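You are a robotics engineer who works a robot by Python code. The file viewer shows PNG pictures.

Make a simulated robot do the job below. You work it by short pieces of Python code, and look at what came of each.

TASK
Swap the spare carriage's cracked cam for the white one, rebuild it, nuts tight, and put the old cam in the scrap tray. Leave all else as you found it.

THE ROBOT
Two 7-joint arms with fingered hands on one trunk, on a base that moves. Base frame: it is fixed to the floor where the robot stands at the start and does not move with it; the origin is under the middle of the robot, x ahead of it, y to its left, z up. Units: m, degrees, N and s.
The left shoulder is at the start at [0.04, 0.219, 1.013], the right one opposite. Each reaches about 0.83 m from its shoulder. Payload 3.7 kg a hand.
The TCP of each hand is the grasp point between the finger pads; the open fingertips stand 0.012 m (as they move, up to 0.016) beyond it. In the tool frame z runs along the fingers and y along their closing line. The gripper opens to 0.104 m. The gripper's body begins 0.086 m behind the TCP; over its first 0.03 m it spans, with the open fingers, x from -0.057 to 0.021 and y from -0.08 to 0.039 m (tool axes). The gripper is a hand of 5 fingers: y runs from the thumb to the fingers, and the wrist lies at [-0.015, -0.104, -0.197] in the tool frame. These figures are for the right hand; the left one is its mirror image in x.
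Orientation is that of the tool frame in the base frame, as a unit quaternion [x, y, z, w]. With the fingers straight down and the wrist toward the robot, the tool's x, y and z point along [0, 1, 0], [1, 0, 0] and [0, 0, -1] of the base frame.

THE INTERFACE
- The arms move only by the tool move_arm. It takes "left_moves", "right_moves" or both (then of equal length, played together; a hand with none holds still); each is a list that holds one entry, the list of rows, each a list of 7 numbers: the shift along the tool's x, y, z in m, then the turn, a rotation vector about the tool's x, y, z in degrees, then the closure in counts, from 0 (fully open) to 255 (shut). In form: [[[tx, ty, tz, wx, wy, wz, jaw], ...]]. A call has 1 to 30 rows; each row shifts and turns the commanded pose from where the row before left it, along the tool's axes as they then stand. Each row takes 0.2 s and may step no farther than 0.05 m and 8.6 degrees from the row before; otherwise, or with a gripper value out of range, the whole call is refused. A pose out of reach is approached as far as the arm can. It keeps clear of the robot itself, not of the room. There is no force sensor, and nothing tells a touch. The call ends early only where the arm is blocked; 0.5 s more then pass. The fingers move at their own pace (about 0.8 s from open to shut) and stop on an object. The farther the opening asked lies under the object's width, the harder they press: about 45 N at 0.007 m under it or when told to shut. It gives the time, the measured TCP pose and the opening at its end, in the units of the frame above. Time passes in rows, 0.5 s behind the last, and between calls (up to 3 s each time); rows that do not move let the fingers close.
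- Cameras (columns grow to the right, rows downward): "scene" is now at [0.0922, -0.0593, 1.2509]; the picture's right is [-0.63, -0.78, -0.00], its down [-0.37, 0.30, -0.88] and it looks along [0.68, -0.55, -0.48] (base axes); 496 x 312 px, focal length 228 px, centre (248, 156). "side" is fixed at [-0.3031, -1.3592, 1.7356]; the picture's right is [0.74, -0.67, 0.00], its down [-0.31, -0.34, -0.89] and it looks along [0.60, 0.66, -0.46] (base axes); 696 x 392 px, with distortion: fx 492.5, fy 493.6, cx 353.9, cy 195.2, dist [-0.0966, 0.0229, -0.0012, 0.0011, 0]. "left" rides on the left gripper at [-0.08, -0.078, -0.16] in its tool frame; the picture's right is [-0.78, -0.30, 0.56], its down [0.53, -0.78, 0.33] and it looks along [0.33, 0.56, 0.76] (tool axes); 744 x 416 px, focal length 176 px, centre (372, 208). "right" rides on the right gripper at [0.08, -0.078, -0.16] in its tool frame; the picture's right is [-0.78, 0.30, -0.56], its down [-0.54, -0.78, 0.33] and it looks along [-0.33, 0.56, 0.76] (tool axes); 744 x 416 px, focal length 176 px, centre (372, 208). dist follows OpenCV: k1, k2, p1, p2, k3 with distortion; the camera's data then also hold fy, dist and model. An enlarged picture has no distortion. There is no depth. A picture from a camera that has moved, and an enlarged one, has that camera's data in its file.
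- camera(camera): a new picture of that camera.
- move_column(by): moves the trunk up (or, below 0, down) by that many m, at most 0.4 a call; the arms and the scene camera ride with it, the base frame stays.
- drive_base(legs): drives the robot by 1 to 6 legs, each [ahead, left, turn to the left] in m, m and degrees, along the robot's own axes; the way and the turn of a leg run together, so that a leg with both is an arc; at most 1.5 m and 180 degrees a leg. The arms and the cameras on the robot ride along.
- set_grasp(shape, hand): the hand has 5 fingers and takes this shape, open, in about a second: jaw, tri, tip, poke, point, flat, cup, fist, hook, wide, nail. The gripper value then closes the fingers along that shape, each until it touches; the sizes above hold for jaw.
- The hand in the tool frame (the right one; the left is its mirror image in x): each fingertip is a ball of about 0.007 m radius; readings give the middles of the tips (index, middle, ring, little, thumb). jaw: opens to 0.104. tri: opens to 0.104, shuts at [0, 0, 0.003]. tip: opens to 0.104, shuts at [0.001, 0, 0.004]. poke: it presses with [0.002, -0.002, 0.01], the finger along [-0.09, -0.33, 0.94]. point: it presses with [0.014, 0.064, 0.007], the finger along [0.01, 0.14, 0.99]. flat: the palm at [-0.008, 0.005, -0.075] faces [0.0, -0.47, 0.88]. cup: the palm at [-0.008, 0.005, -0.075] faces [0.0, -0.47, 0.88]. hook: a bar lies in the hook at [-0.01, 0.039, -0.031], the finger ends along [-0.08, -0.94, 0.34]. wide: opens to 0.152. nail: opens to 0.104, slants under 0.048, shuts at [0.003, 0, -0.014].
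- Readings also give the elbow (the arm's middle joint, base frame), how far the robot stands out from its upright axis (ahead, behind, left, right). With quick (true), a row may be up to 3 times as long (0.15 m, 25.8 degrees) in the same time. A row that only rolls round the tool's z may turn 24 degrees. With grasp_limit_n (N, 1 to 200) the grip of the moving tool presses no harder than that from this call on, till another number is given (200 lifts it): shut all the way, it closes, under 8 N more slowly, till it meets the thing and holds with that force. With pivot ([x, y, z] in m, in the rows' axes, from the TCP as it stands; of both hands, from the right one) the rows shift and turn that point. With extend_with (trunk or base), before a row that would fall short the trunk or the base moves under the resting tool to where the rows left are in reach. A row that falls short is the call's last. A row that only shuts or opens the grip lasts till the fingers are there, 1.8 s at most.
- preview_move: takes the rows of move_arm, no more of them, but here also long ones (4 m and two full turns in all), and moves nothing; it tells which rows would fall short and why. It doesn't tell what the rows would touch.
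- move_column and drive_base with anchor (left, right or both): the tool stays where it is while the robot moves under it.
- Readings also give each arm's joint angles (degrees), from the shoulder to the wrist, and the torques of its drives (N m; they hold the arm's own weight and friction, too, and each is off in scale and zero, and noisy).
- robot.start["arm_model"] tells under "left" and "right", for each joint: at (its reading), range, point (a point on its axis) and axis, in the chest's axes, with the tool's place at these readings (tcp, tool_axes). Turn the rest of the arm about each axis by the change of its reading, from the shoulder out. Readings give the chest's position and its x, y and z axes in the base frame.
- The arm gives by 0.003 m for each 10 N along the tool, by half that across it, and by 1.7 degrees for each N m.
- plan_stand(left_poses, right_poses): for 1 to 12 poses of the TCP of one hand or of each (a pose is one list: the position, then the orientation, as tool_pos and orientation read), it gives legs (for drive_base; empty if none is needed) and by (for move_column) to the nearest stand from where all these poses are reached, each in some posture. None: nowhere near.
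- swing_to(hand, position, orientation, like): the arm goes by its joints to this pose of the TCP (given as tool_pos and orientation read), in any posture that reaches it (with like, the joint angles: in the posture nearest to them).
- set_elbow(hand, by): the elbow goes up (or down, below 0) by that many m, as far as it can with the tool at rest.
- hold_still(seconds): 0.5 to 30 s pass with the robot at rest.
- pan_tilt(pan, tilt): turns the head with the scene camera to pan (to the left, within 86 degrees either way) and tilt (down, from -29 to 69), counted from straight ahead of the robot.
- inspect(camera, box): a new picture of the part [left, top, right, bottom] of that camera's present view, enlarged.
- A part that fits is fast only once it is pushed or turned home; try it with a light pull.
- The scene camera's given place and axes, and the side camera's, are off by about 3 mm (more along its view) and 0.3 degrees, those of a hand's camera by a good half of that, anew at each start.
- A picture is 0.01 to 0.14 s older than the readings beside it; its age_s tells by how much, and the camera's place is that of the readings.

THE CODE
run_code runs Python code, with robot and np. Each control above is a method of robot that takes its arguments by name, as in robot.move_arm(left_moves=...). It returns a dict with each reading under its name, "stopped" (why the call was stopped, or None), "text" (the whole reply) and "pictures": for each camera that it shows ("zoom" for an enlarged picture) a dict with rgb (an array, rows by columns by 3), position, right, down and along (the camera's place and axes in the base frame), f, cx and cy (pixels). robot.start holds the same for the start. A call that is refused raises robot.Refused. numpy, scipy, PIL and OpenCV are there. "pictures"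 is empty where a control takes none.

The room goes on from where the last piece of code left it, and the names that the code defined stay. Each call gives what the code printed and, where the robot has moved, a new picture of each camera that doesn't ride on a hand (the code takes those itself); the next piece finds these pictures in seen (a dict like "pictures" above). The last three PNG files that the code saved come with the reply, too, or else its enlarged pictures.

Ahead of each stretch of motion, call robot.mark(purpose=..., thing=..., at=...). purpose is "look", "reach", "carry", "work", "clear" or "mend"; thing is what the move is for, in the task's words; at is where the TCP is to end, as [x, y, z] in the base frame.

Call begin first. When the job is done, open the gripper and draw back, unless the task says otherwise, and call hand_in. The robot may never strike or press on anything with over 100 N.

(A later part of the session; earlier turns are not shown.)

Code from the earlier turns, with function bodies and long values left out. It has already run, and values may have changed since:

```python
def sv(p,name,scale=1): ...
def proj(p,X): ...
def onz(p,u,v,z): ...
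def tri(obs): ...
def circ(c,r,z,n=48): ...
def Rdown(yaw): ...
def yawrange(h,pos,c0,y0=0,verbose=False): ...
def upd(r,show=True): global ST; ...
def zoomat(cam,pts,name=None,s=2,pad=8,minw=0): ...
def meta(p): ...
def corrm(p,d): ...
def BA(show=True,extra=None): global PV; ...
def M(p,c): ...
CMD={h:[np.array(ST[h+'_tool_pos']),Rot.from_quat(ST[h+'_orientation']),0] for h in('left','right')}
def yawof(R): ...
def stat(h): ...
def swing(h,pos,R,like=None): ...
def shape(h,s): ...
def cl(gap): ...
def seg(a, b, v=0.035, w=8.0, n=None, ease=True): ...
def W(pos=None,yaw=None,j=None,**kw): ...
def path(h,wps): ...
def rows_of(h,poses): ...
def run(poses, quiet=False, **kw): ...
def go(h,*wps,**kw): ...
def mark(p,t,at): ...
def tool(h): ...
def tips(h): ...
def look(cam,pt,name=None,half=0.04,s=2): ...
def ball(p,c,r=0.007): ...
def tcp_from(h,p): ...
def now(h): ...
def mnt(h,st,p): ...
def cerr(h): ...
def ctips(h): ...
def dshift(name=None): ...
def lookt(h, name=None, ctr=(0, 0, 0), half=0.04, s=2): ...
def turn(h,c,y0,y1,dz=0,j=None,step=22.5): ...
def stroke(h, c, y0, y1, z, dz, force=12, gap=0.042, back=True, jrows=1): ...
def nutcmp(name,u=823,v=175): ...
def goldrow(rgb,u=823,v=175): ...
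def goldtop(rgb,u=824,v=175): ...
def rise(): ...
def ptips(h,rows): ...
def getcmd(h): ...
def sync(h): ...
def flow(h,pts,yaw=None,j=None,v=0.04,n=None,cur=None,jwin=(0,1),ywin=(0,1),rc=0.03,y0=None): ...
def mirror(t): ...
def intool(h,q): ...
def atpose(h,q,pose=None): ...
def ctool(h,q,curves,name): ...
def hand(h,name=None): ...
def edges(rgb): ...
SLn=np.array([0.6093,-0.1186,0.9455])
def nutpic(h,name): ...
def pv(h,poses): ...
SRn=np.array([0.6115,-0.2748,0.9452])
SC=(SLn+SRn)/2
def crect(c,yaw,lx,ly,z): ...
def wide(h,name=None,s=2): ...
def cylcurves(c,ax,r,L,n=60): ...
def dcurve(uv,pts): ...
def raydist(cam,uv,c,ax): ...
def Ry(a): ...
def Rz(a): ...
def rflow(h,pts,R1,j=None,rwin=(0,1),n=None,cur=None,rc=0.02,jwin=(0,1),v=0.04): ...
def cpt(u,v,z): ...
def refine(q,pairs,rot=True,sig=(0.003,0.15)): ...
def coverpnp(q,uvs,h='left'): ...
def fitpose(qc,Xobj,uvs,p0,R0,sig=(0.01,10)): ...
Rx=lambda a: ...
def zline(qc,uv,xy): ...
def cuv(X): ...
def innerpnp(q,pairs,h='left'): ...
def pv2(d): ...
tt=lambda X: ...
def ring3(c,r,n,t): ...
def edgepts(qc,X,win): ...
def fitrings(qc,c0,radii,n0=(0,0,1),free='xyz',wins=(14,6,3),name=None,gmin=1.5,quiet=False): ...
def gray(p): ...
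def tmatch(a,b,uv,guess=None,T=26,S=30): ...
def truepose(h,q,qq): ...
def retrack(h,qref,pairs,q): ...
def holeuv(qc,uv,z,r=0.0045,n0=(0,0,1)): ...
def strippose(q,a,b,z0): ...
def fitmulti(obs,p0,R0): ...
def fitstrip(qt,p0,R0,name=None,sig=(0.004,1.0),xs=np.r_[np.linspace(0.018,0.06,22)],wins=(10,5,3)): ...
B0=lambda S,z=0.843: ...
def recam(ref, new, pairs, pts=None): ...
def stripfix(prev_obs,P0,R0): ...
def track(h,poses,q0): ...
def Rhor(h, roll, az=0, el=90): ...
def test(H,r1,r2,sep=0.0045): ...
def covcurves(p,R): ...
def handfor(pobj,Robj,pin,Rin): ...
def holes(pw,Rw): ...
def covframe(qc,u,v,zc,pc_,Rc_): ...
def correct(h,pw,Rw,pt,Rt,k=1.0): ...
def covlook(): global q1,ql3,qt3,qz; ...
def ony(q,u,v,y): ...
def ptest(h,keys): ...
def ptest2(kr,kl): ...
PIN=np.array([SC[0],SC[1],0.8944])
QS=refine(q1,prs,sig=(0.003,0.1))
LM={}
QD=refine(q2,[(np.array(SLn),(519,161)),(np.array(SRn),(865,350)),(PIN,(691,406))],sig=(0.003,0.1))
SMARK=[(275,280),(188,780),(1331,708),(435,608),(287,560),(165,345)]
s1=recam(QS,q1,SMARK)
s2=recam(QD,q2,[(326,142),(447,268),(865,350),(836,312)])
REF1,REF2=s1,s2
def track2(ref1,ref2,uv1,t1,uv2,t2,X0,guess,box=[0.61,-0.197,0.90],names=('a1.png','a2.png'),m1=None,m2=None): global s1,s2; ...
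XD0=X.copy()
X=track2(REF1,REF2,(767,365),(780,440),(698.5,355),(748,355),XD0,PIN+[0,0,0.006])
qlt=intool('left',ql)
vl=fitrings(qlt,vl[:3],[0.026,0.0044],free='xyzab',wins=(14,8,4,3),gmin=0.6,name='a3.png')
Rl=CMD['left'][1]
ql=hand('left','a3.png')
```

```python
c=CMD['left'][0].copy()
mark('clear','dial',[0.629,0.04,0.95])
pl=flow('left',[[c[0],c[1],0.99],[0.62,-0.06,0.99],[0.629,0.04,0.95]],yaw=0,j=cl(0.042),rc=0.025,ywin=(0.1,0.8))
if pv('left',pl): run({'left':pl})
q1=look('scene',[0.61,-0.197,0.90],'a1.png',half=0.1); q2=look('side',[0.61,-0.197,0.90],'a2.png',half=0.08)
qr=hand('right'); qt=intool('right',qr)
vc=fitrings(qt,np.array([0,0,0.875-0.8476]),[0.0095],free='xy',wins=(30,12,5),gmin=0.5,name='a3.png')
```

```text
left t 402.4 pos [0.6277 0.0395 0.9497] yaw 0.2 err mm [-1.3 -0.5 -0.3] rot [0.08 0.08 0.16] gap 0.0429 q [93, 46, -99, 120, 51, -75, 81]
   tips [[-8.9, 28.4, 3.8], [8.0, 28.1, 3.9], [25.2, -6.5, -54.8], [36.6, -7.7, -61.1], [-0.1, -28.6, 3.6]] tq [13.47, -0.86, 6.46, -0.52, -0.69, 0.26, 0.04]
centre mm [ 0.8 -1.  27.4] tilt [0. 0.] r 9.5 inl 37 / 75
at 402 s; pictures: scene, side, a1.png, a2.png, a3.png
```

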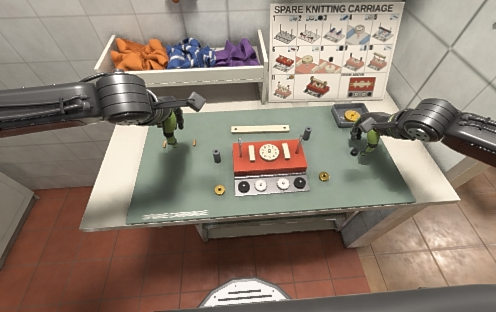

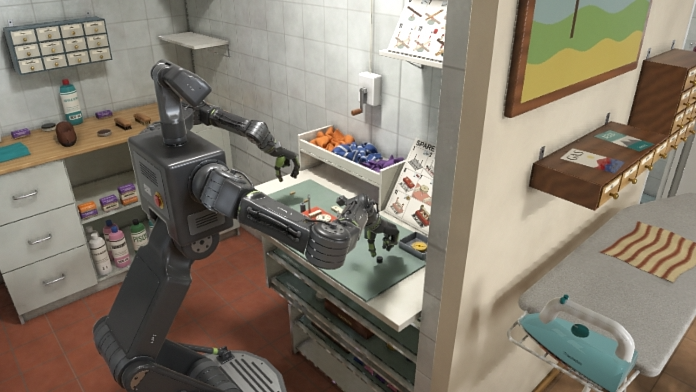

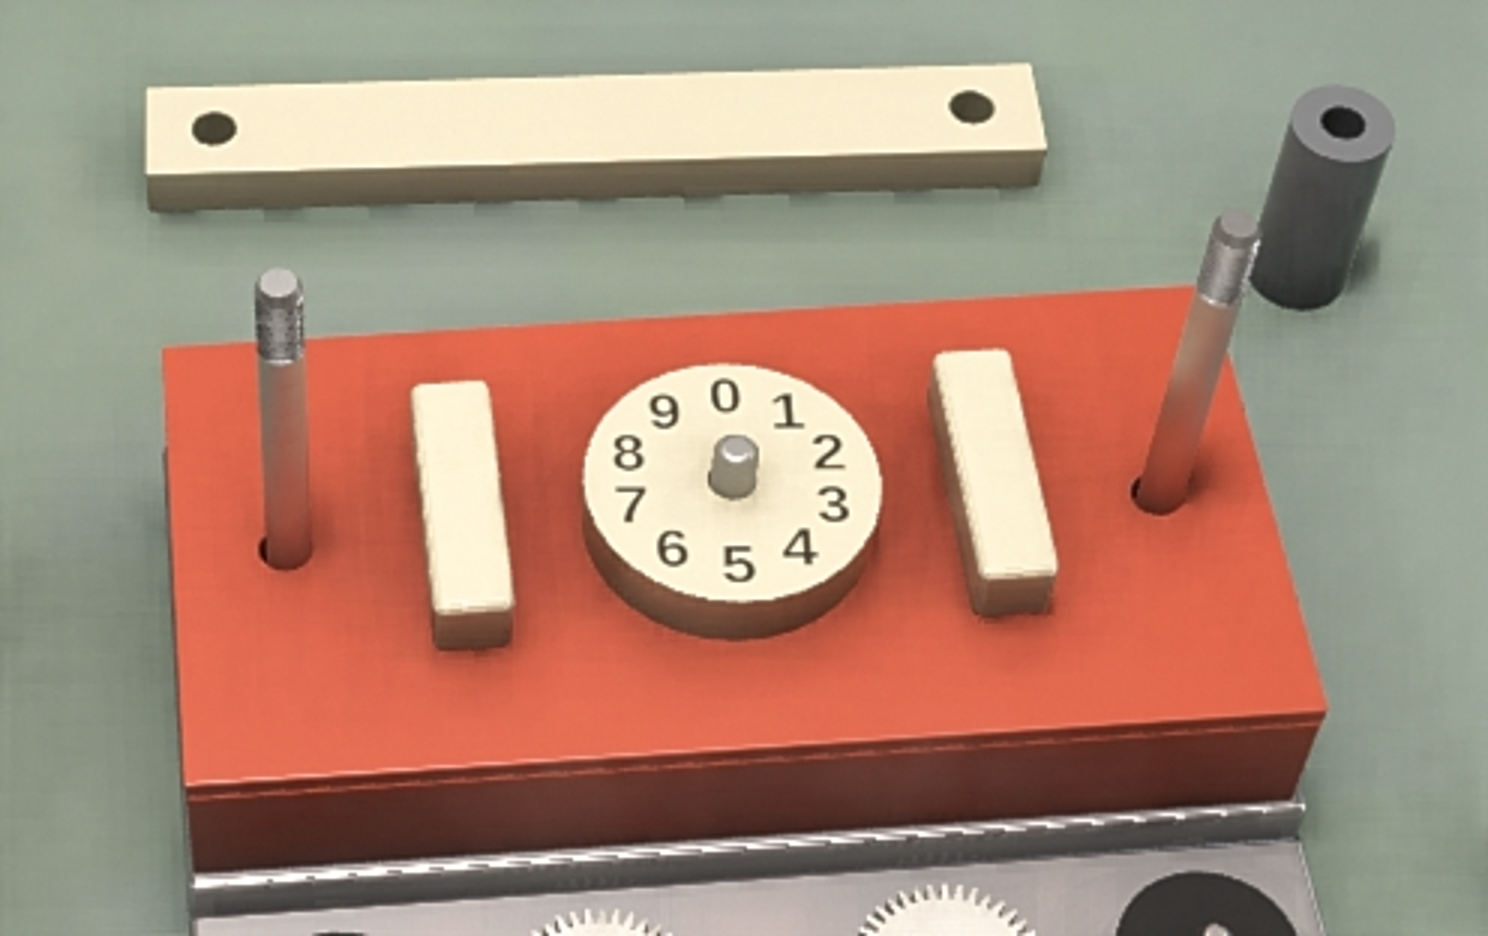

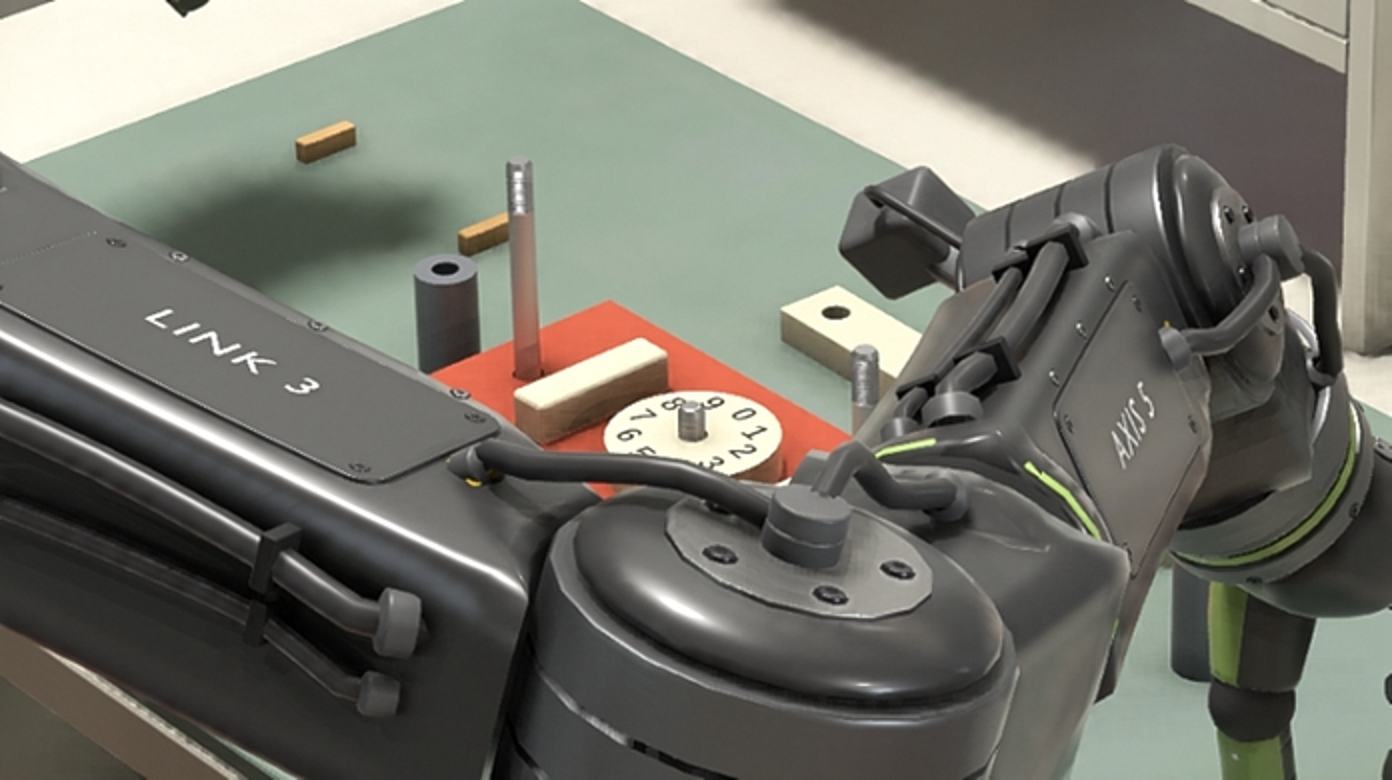

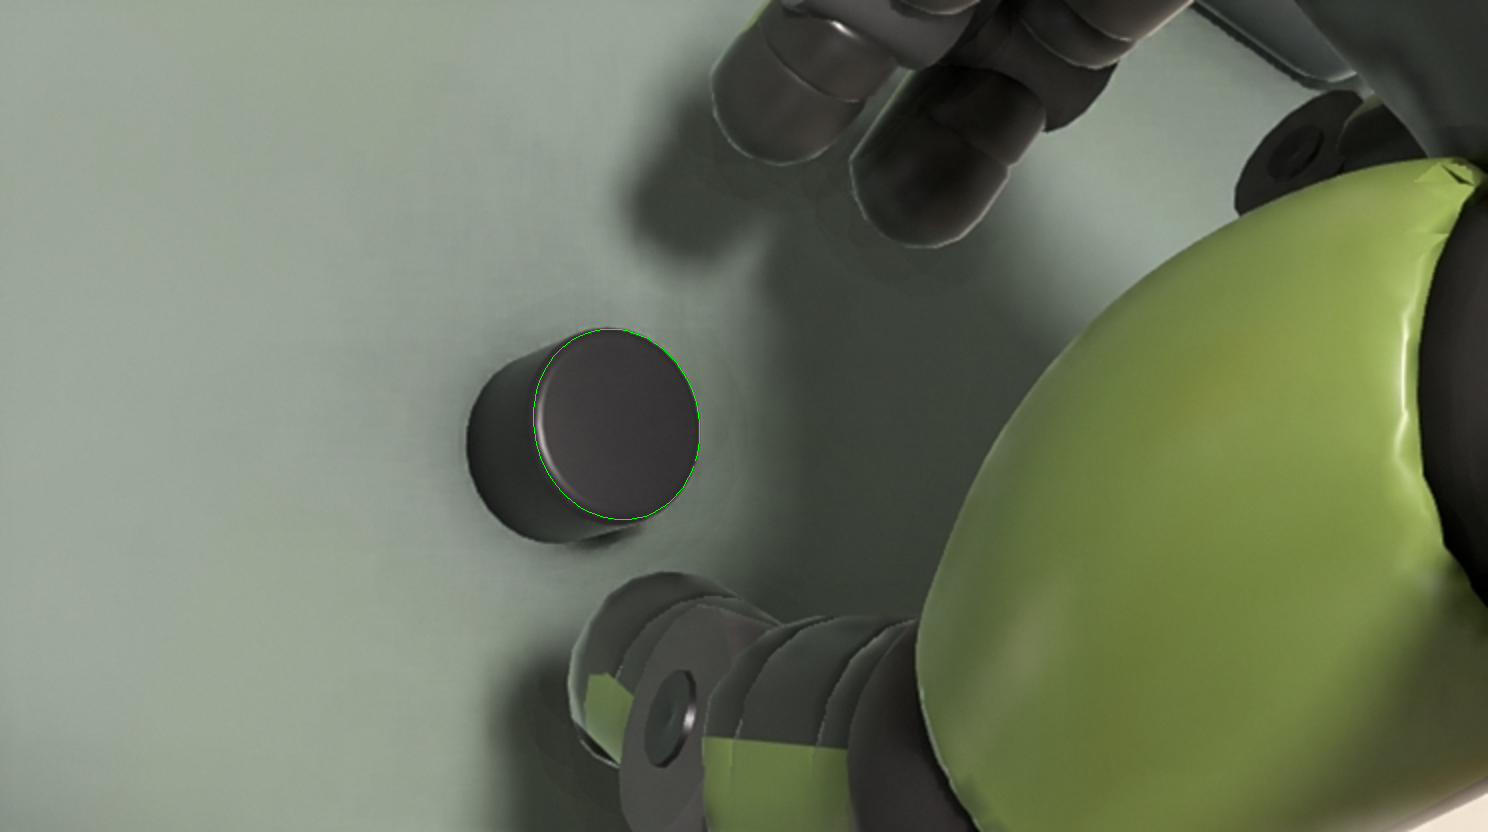

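```python
QS=refine(q1,[(np.array(SLn),(278.5,283)),(np.array(SRn),(1237,225)),(PIN,(736,447))],sig=(0.003,0.1))
for nm,uv,z in [('cFL',(162,348),0.872),('cNL',(185,783),0.872),('cNR',(1327,711),0.872),('hL',(285,551),0.872),('hR',(1157.5,497),0.872)]:
    LM[nm]=onz(QS,uv[0],uv[1],z); print(nm,(cuv(LM[nm])*1000).round(1))
LM['cFR']=LM['cNR']+LM['cFL']-LM['cNL']
SMARK=[(278,283),(185,783),(1327,711),(433,610),(285,562),(162,348),(1237,225),(1057,573),(983,577),(1160,505)]
QD=recam(QD,q2,[(326,142),(447,268),(865,350),(836,312)])
vd=fitrings(QS,np.array([SC[0],SC[1],0.884]),[0.026],free='xyr',wins=(8,4,3))
mark('reach','black cap',[0.626,-0.458,0.843])
go('right',W(d=[0,0.0006,-0.0318],j=cl(0.036),n=2))
qr=hand('right'); qt=intool('right',qr)
vc=fitrings(qt,np.array([0,-0.001,-0.0044]),[0.0095],free='xyz',wins=(20,10,5),gmin=0.5,name='a3.png')
q2=look('side',CMD['right'][0],'a2.png',half=0.035)
```

```text
refine [-0.8  0.8 -1.8] [-0.    0.01 -0.04] res px [-0.6  0.6  0.  -0.3  0.6 -0.3]
cFL [ 48.6  98.7 872. ]
cNL [-46.6  98.8 872. ]
cNR [-48.1 -97.2 872. ]
hL [4.00e-01 7.89e+01 8.72e+02]
hR [-4.00e-01 -7.77e+01  8.72e+02]
shift [0. 0.]
centre mm [ 611.  -196.8  884. ] tilt [0. 0.] r 26.13 inl 90 / 90
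right t 403.8 pos [ 0.6255 -0.4563  0.8423] yaw -0.2 err mm [-0.5  1.1 -0.9] rot [ 0.41  0.08 -0.16] gap 0.0374 q [53, 73, -73, 110, 46, -49, 51]
   tips [[9.3, 24.8, 4.7], [-7.9, 24.7, 4.2], [-25.0, -6.8, -55.5], [-35.3, -7.9, -62.1], [0.6, -26.7, 3.0]] tq [9.78, 5.64, 6.44, 1.07, -0.38, 0.38, 0.01]
centre mm [-1.4  0.5 -1.4] tilt [0. 0.] r 9.5 inl 40 / 78
at 404 s; pictures: scene, side, a3.png, a2.png
```

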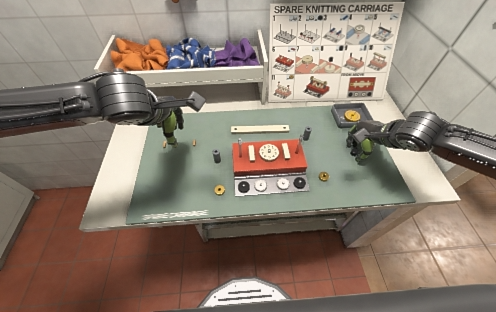

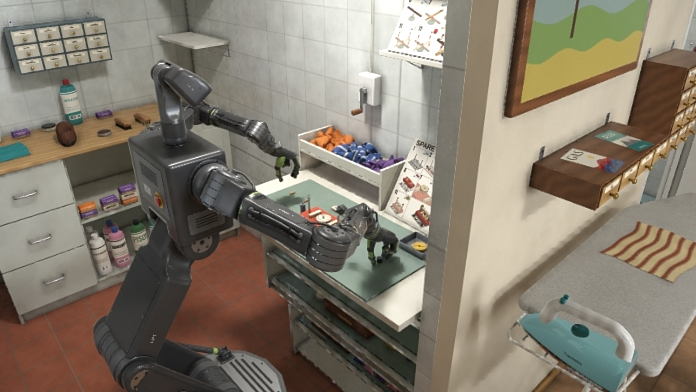

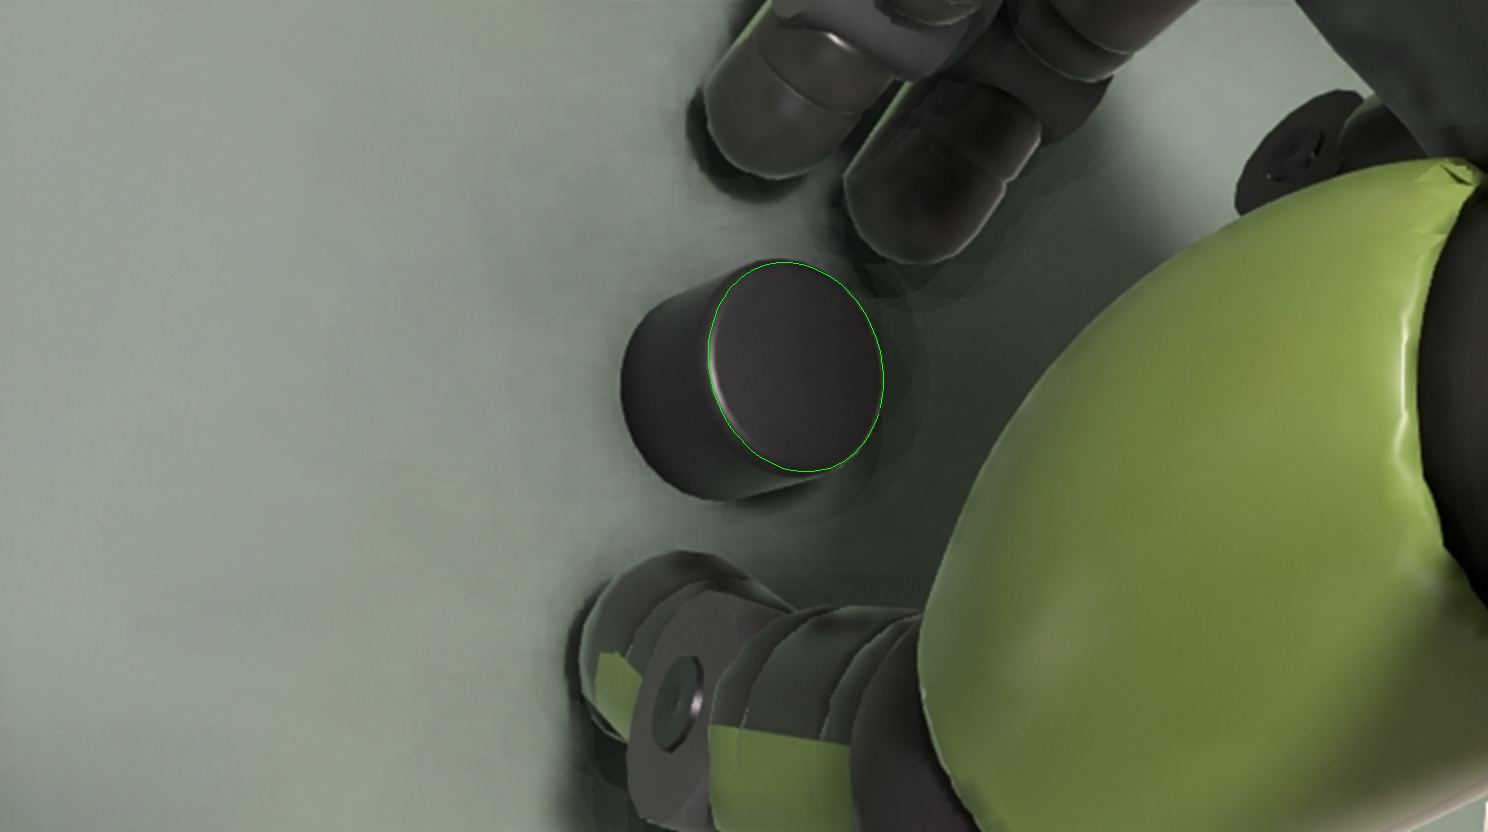

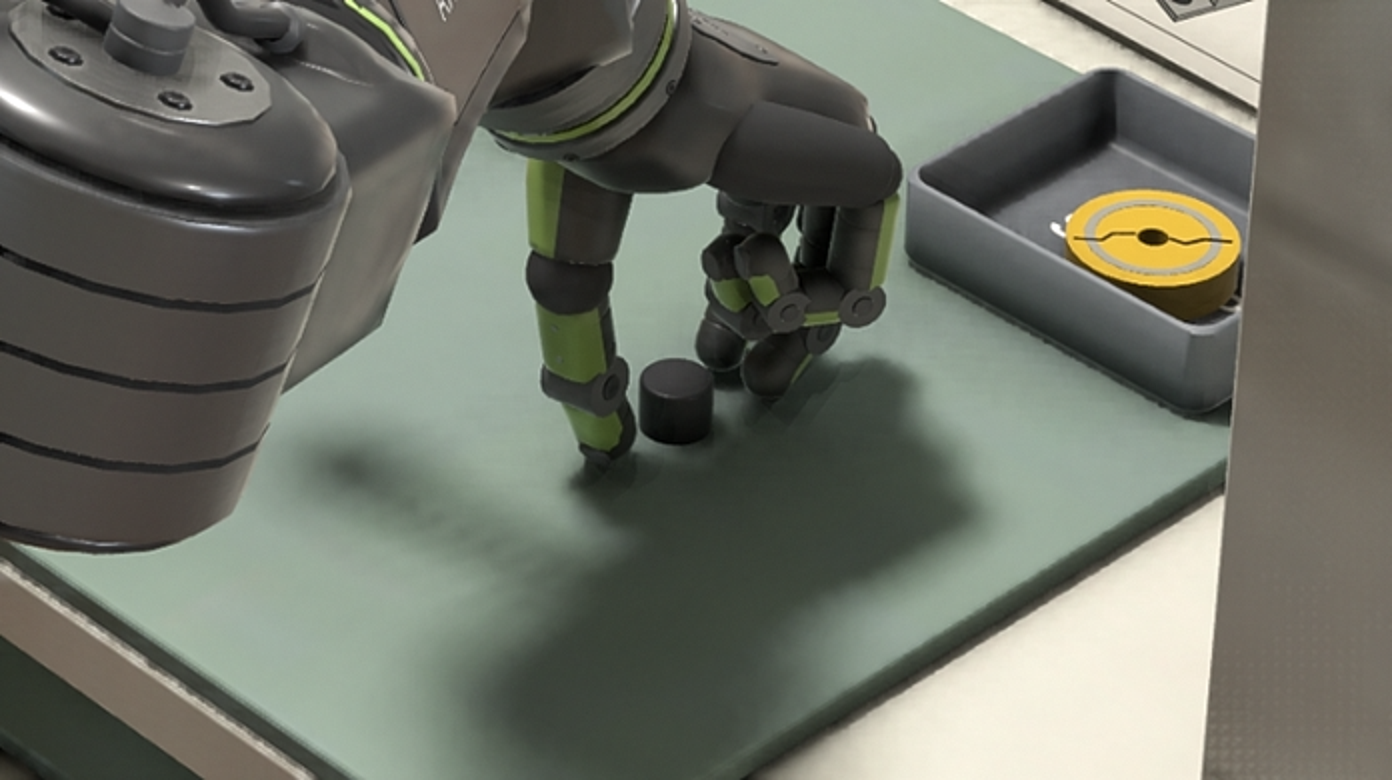

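```python
go('right',W(j=255,n=1),W(n=2),grasp_limit_n=14)
mark('carry','black cap',[SC[0],SC[1],0.897])
go('right',W(d=[0,0,0.008],n=1),W(d=[0,0,0.025],n=1),grasp_limit_n=14)
qr=hand('right'); qt=intool('right',qr)
ctool('right',qr,[circ([0,-0.001],0.0097,-0.0044),circ([0,-0.001],0.0097,0.0122)],'a3.png')
q2=look('side',CMD['right'][0],'a2.png',half=0.035)
q1=look('scene',CMD['right'][0],'a1.png',half=0.04)
```

```text
right t 405.9 pos [ 0.6256 -0.4564  0.8423] yaw -0.2 err mm [-0.4  1.  -0.9] rot [ 0.41  0.08 -0.16] gap 0.0128 q [53, 73, -73, 110, 46, -49, 51]
   tips [[8.8, 8.8, 3.6], [-9.5, 9.9, 4.4], [-24.2, -7.1, -59.8], [-35.3, -8.0, -65.0], [0.7, -17.1, 2.9]] tq [8.92, 5.78, 6.26, 1.23, -0.47, 0.5, 0.05]
right t 406.8 pos [ 0.626  -0.4564  0.8763] yaw -0.2 err mm [0.  1.  0.1] rot [ 0.24  0.08 -0.16] gap 0.0107 q [56, 75, -71, 112, 50, -53, 48]
   tips [[8.8, 8.8, 3.6], [-9.5, 9.9, 4.4], [-24.9, -6.2, -64.9], [-37.2, -6.6, -70.0], [0.7, -17.1, 2.9]] tq [9.41, 5.39, 6.48, 0.74, -0.38, 0.44, -0.02]
at 407 s; pictures: scene, side, a3.png, a2.png, a1.png
```

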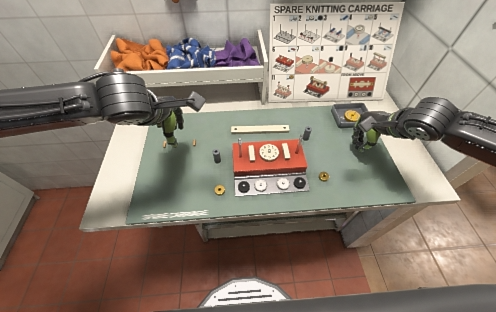

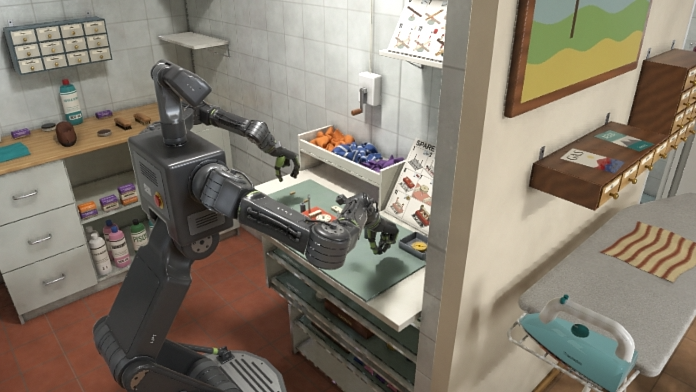

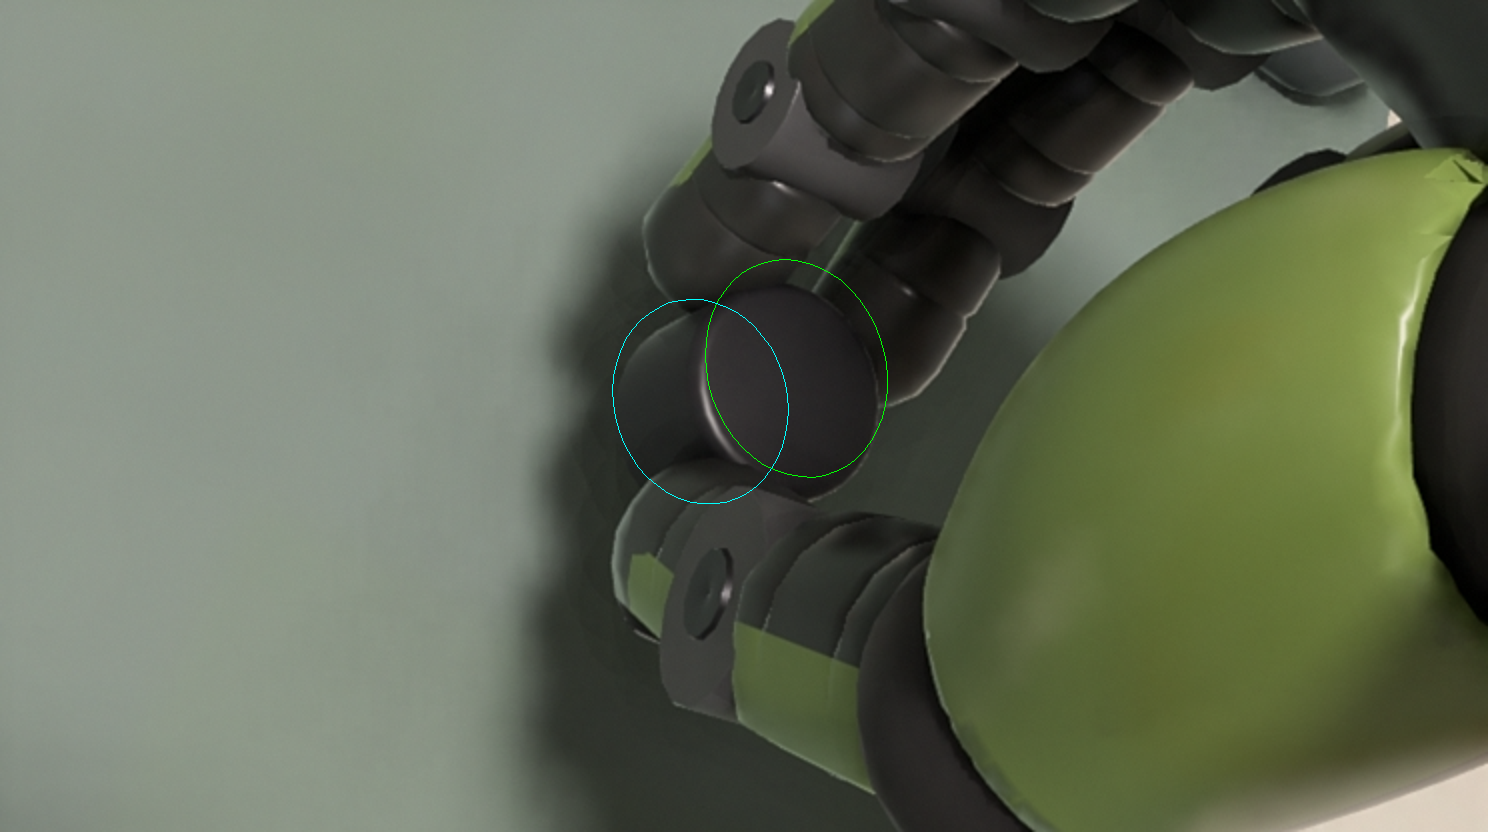

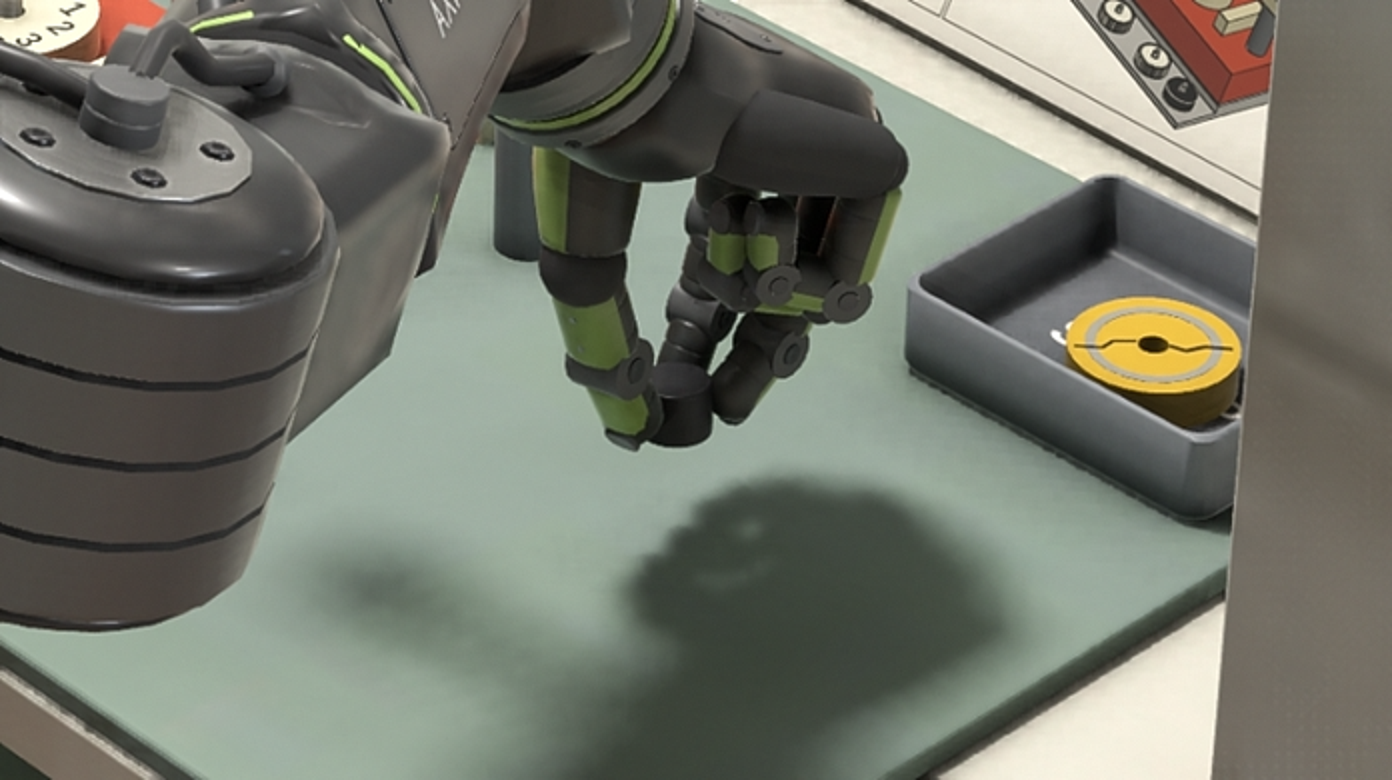

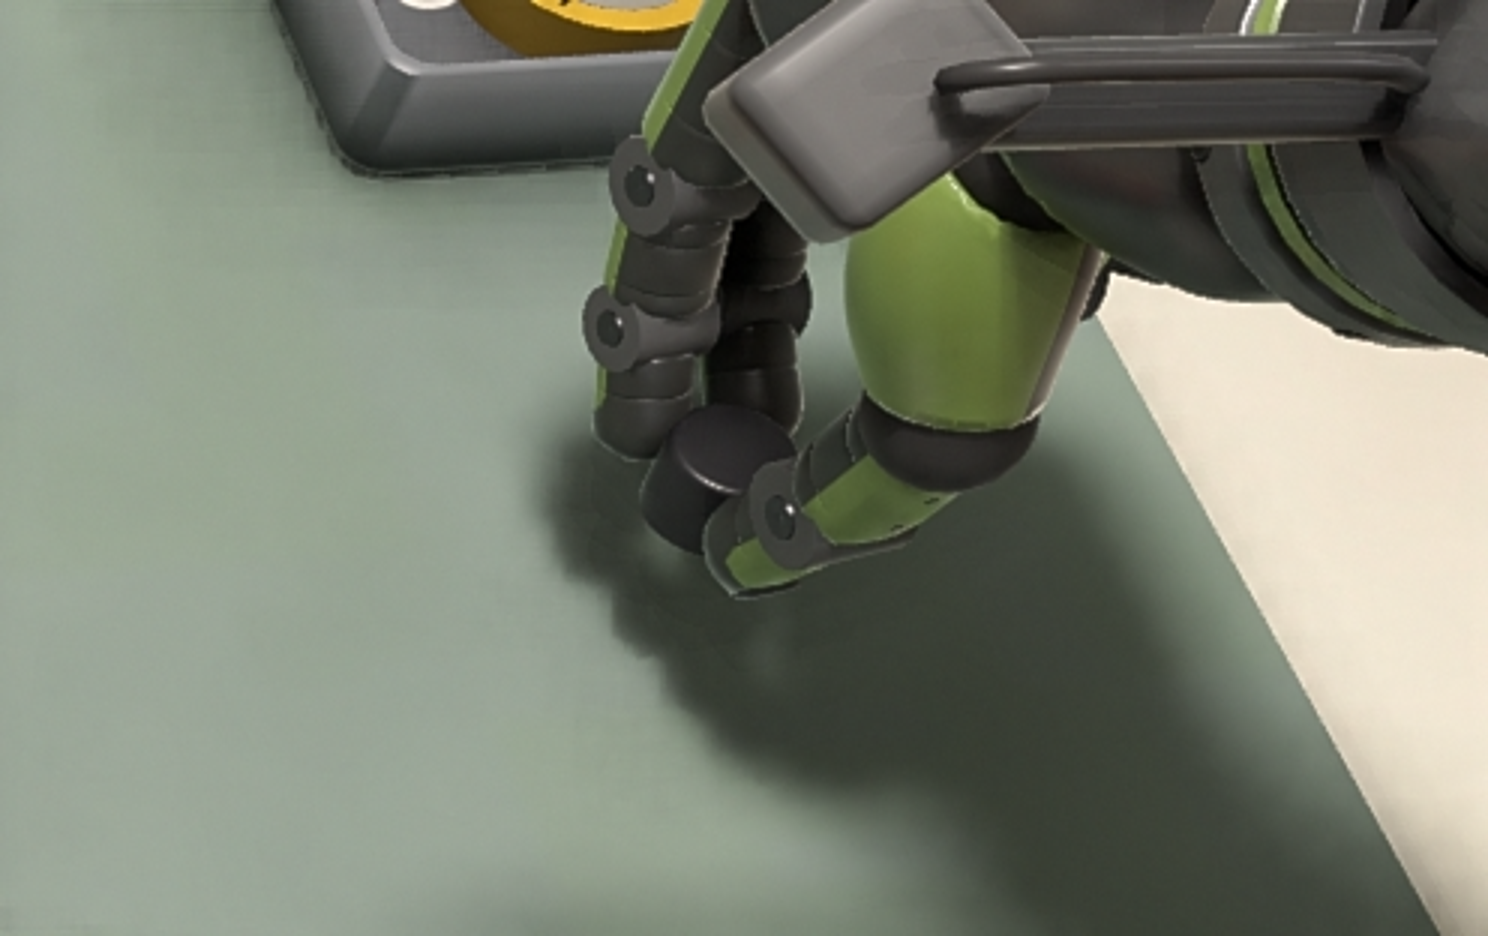

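```python
ct=onz(qt,790,393,-0.0044); print(ct)
c=CMD['right'][0].copy()
ph=np.array([SC[0],SC[1],0.9112])-Rdown(0).apply([ct[0],ct[1],0])+[-0.0015,0.0005,0]
pr=flow('right',[[c[0],c[1]+0.03,0.985],[ph[0],ph[1],0.985],[ph[0],ph[1],0.93]],yaw=0,rc=0.025)
pr+=seg(pr[-1],[ph,Rdown(0),255],n=2)
print(np.round([x[0] for x in pr],3))
if pv('right',pr): run({'right':pr},grasp_limit_n=14)
qr=hand('right','a3.png'); qt=intool('right',qr)
q1=look('scene',[0.61,-0.197,0.90],'a1.png',half=0.1); q2=look('side',[0.61,-0.197,0.90],'a2.png',half=0.08)
```

```text
[ 3.87504077e-05 -3.63608718e-03 -4.40000000e-03]
[[ 0.626 -0.454  0.89 ]
 [ 0.626 -0.448  0.911]
 [ 0.626 -0.44   0.939]
 [ 0.626 -0.43   0.97 ]
 [ 0.624 -0.4    0.985]
 [ 0.622 -0.362  0.985]
 [ 0.62  -0.323  0.985]
 [ 0.618 -0.284  0.985]
 [ 0.616 -0.248  0.985]
 [ 0.614 -0.215  0.985]
 [ 0.613 -0.197  0.966]
 [ 0.613 -0.196  0.945]
 [ 0.613 -0.196  0.93 ]
 [ 0.613 -0.196  0.921]
 [ 0.613 -0.196  0.911]]
right t 410.9 pos [ 0.6143 -0.197   0.9104] yaw -0.2 err mm [ 1.8 -0.8 -0.8] rot [ 0.24  0.08 -0.16] gap 0.0106 q [67, 36, -77, 119, 37, -91, 78]
   tips [[8.2, 7.3, 3.5], [-9.5, 9.9, 4.4], [-24.8, -3.9, -66.5], [-36.7, -5.3, -70.0], [-0.2, -16.6, 2.4]] tq [12.69, 1.04, 5.93, 1.88, -0.78, 0.21, 0.03]
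at 411 s; pictures: scene, side, a3.png, a1.png, a2.png
```

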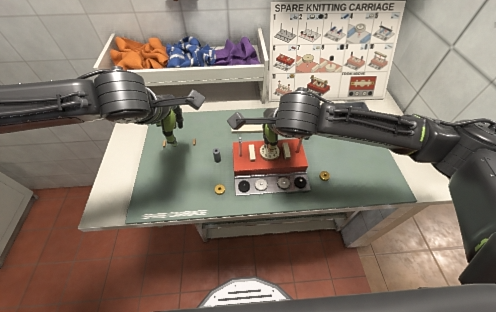

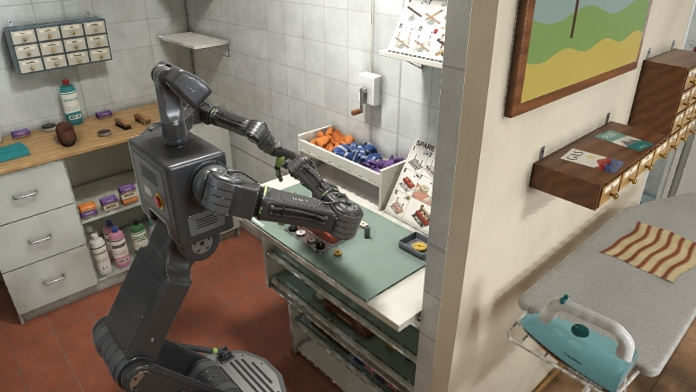

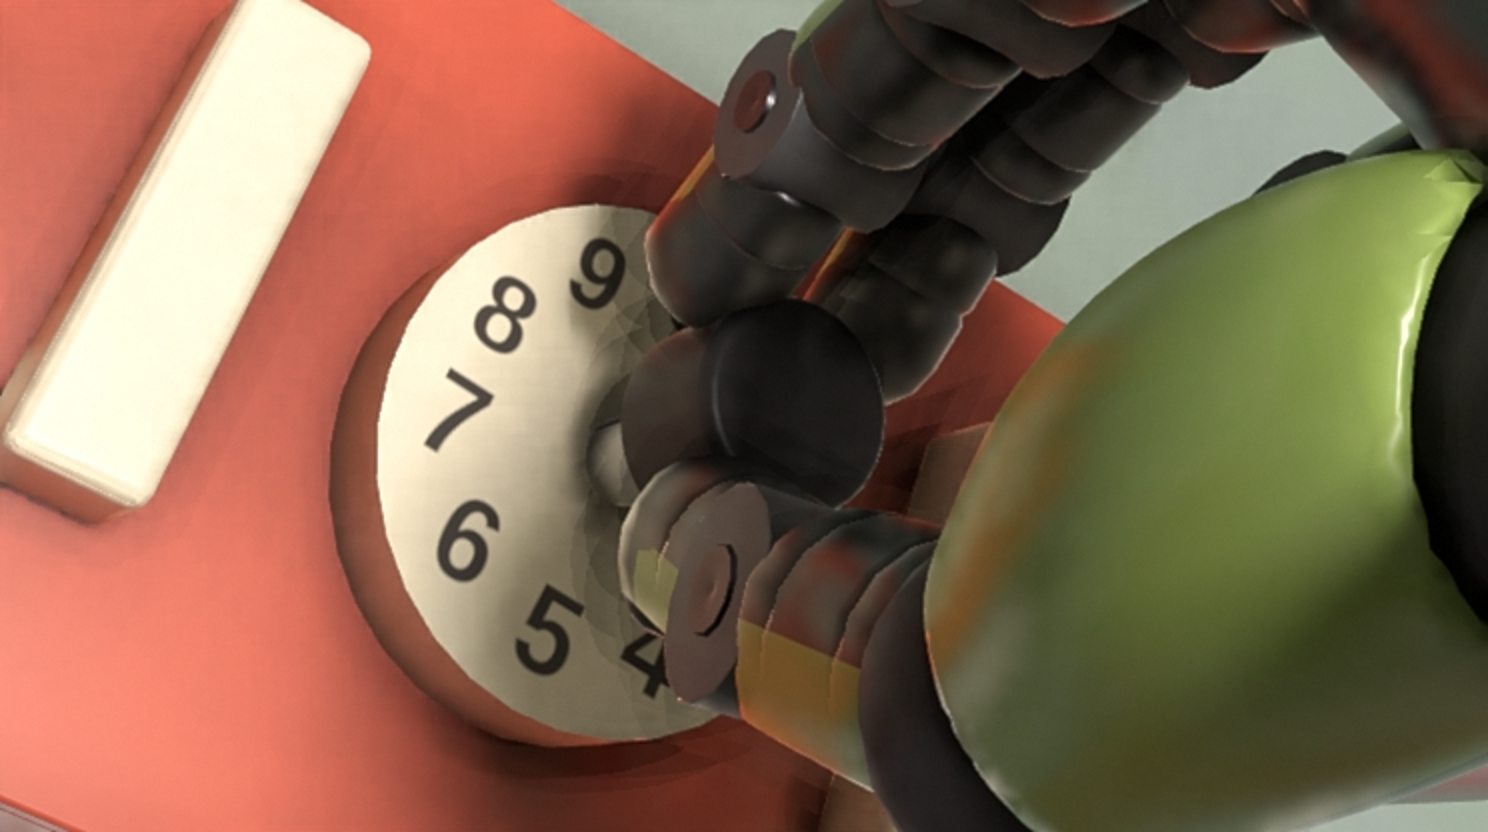

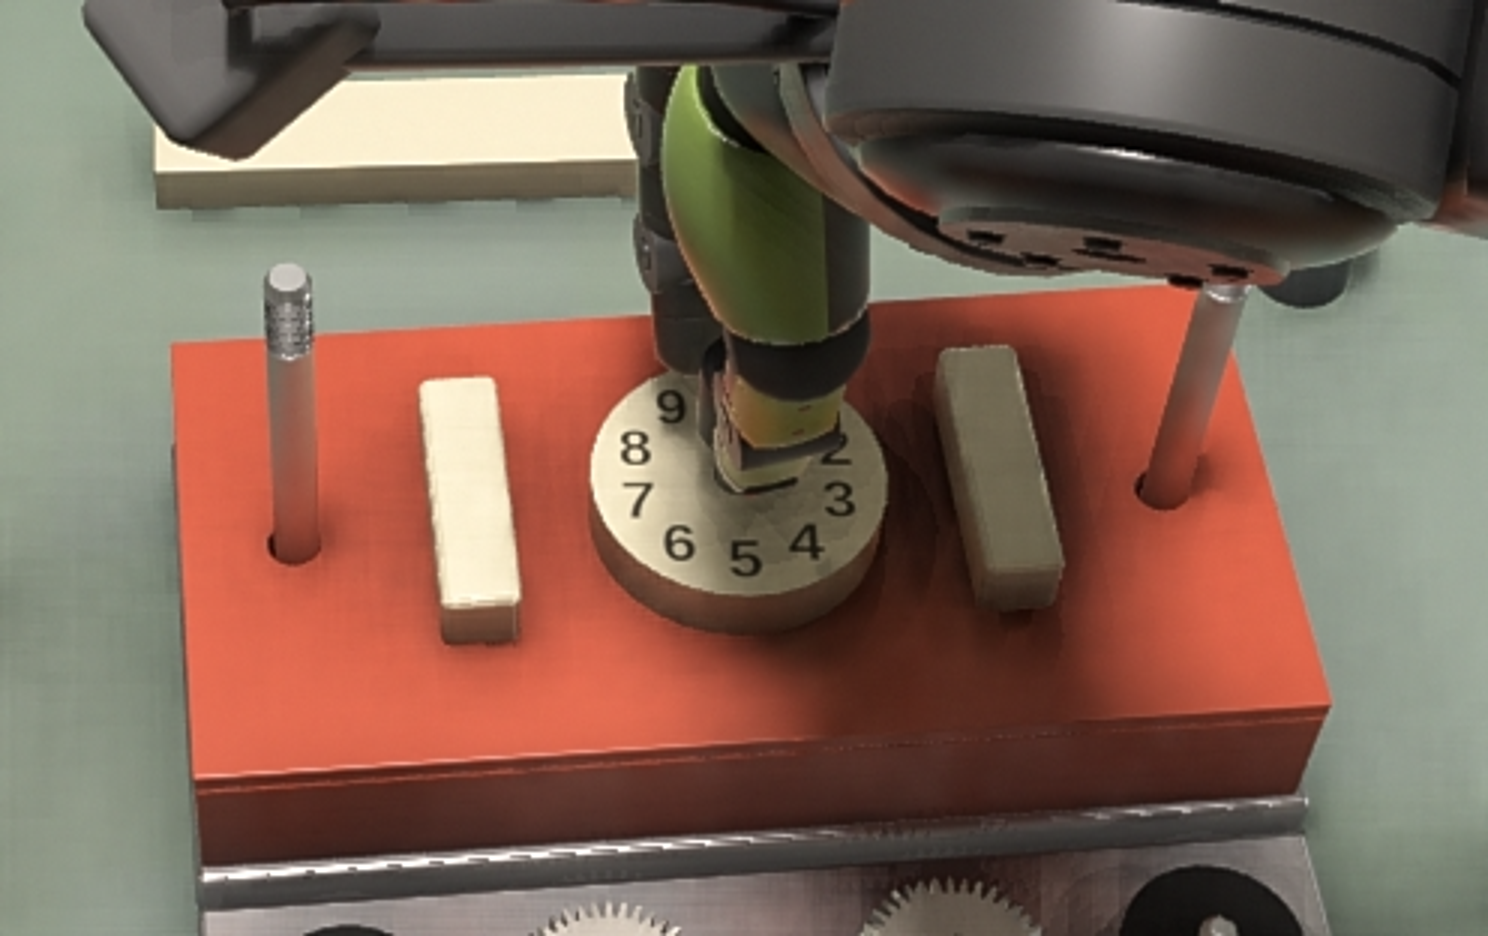

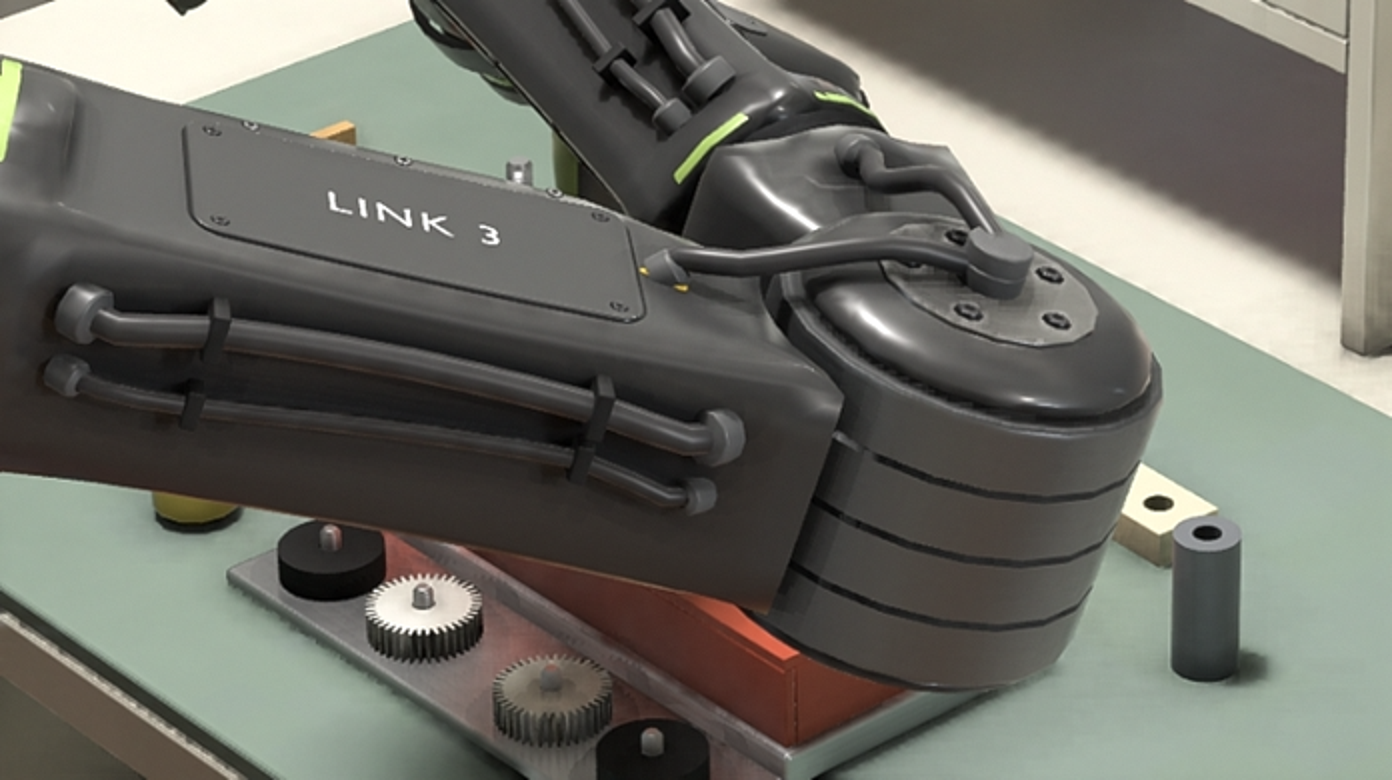

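```python
vd=fitrings(qt,onz(qt,628,460,0.027),[0.026],free='xyz',wins=(16,8,4),gmin=2.5)
ctop=onz(qt,797,406,-0.0044); print(ctop)
ctool('right',qr,[circ(vd[:2],0.026,vd[2]),circ(vd[:2],0.004,vd[2]),circ(ctop[:2],0.0097,-0.0044),circ(ctop[:2],0.0097,0.0122)],'a3.png')
qL=look('left',PIN,'a2.png',half=0.035)
```

```text
centre mm [-0.4 -4.9 25.5] tilt [0. 0.] r 26.0 inl 53 / 55
[-0.00103668 -0.00436177 -0.0044    ]
at 411 s; pictures: a3.png, a2.png
```

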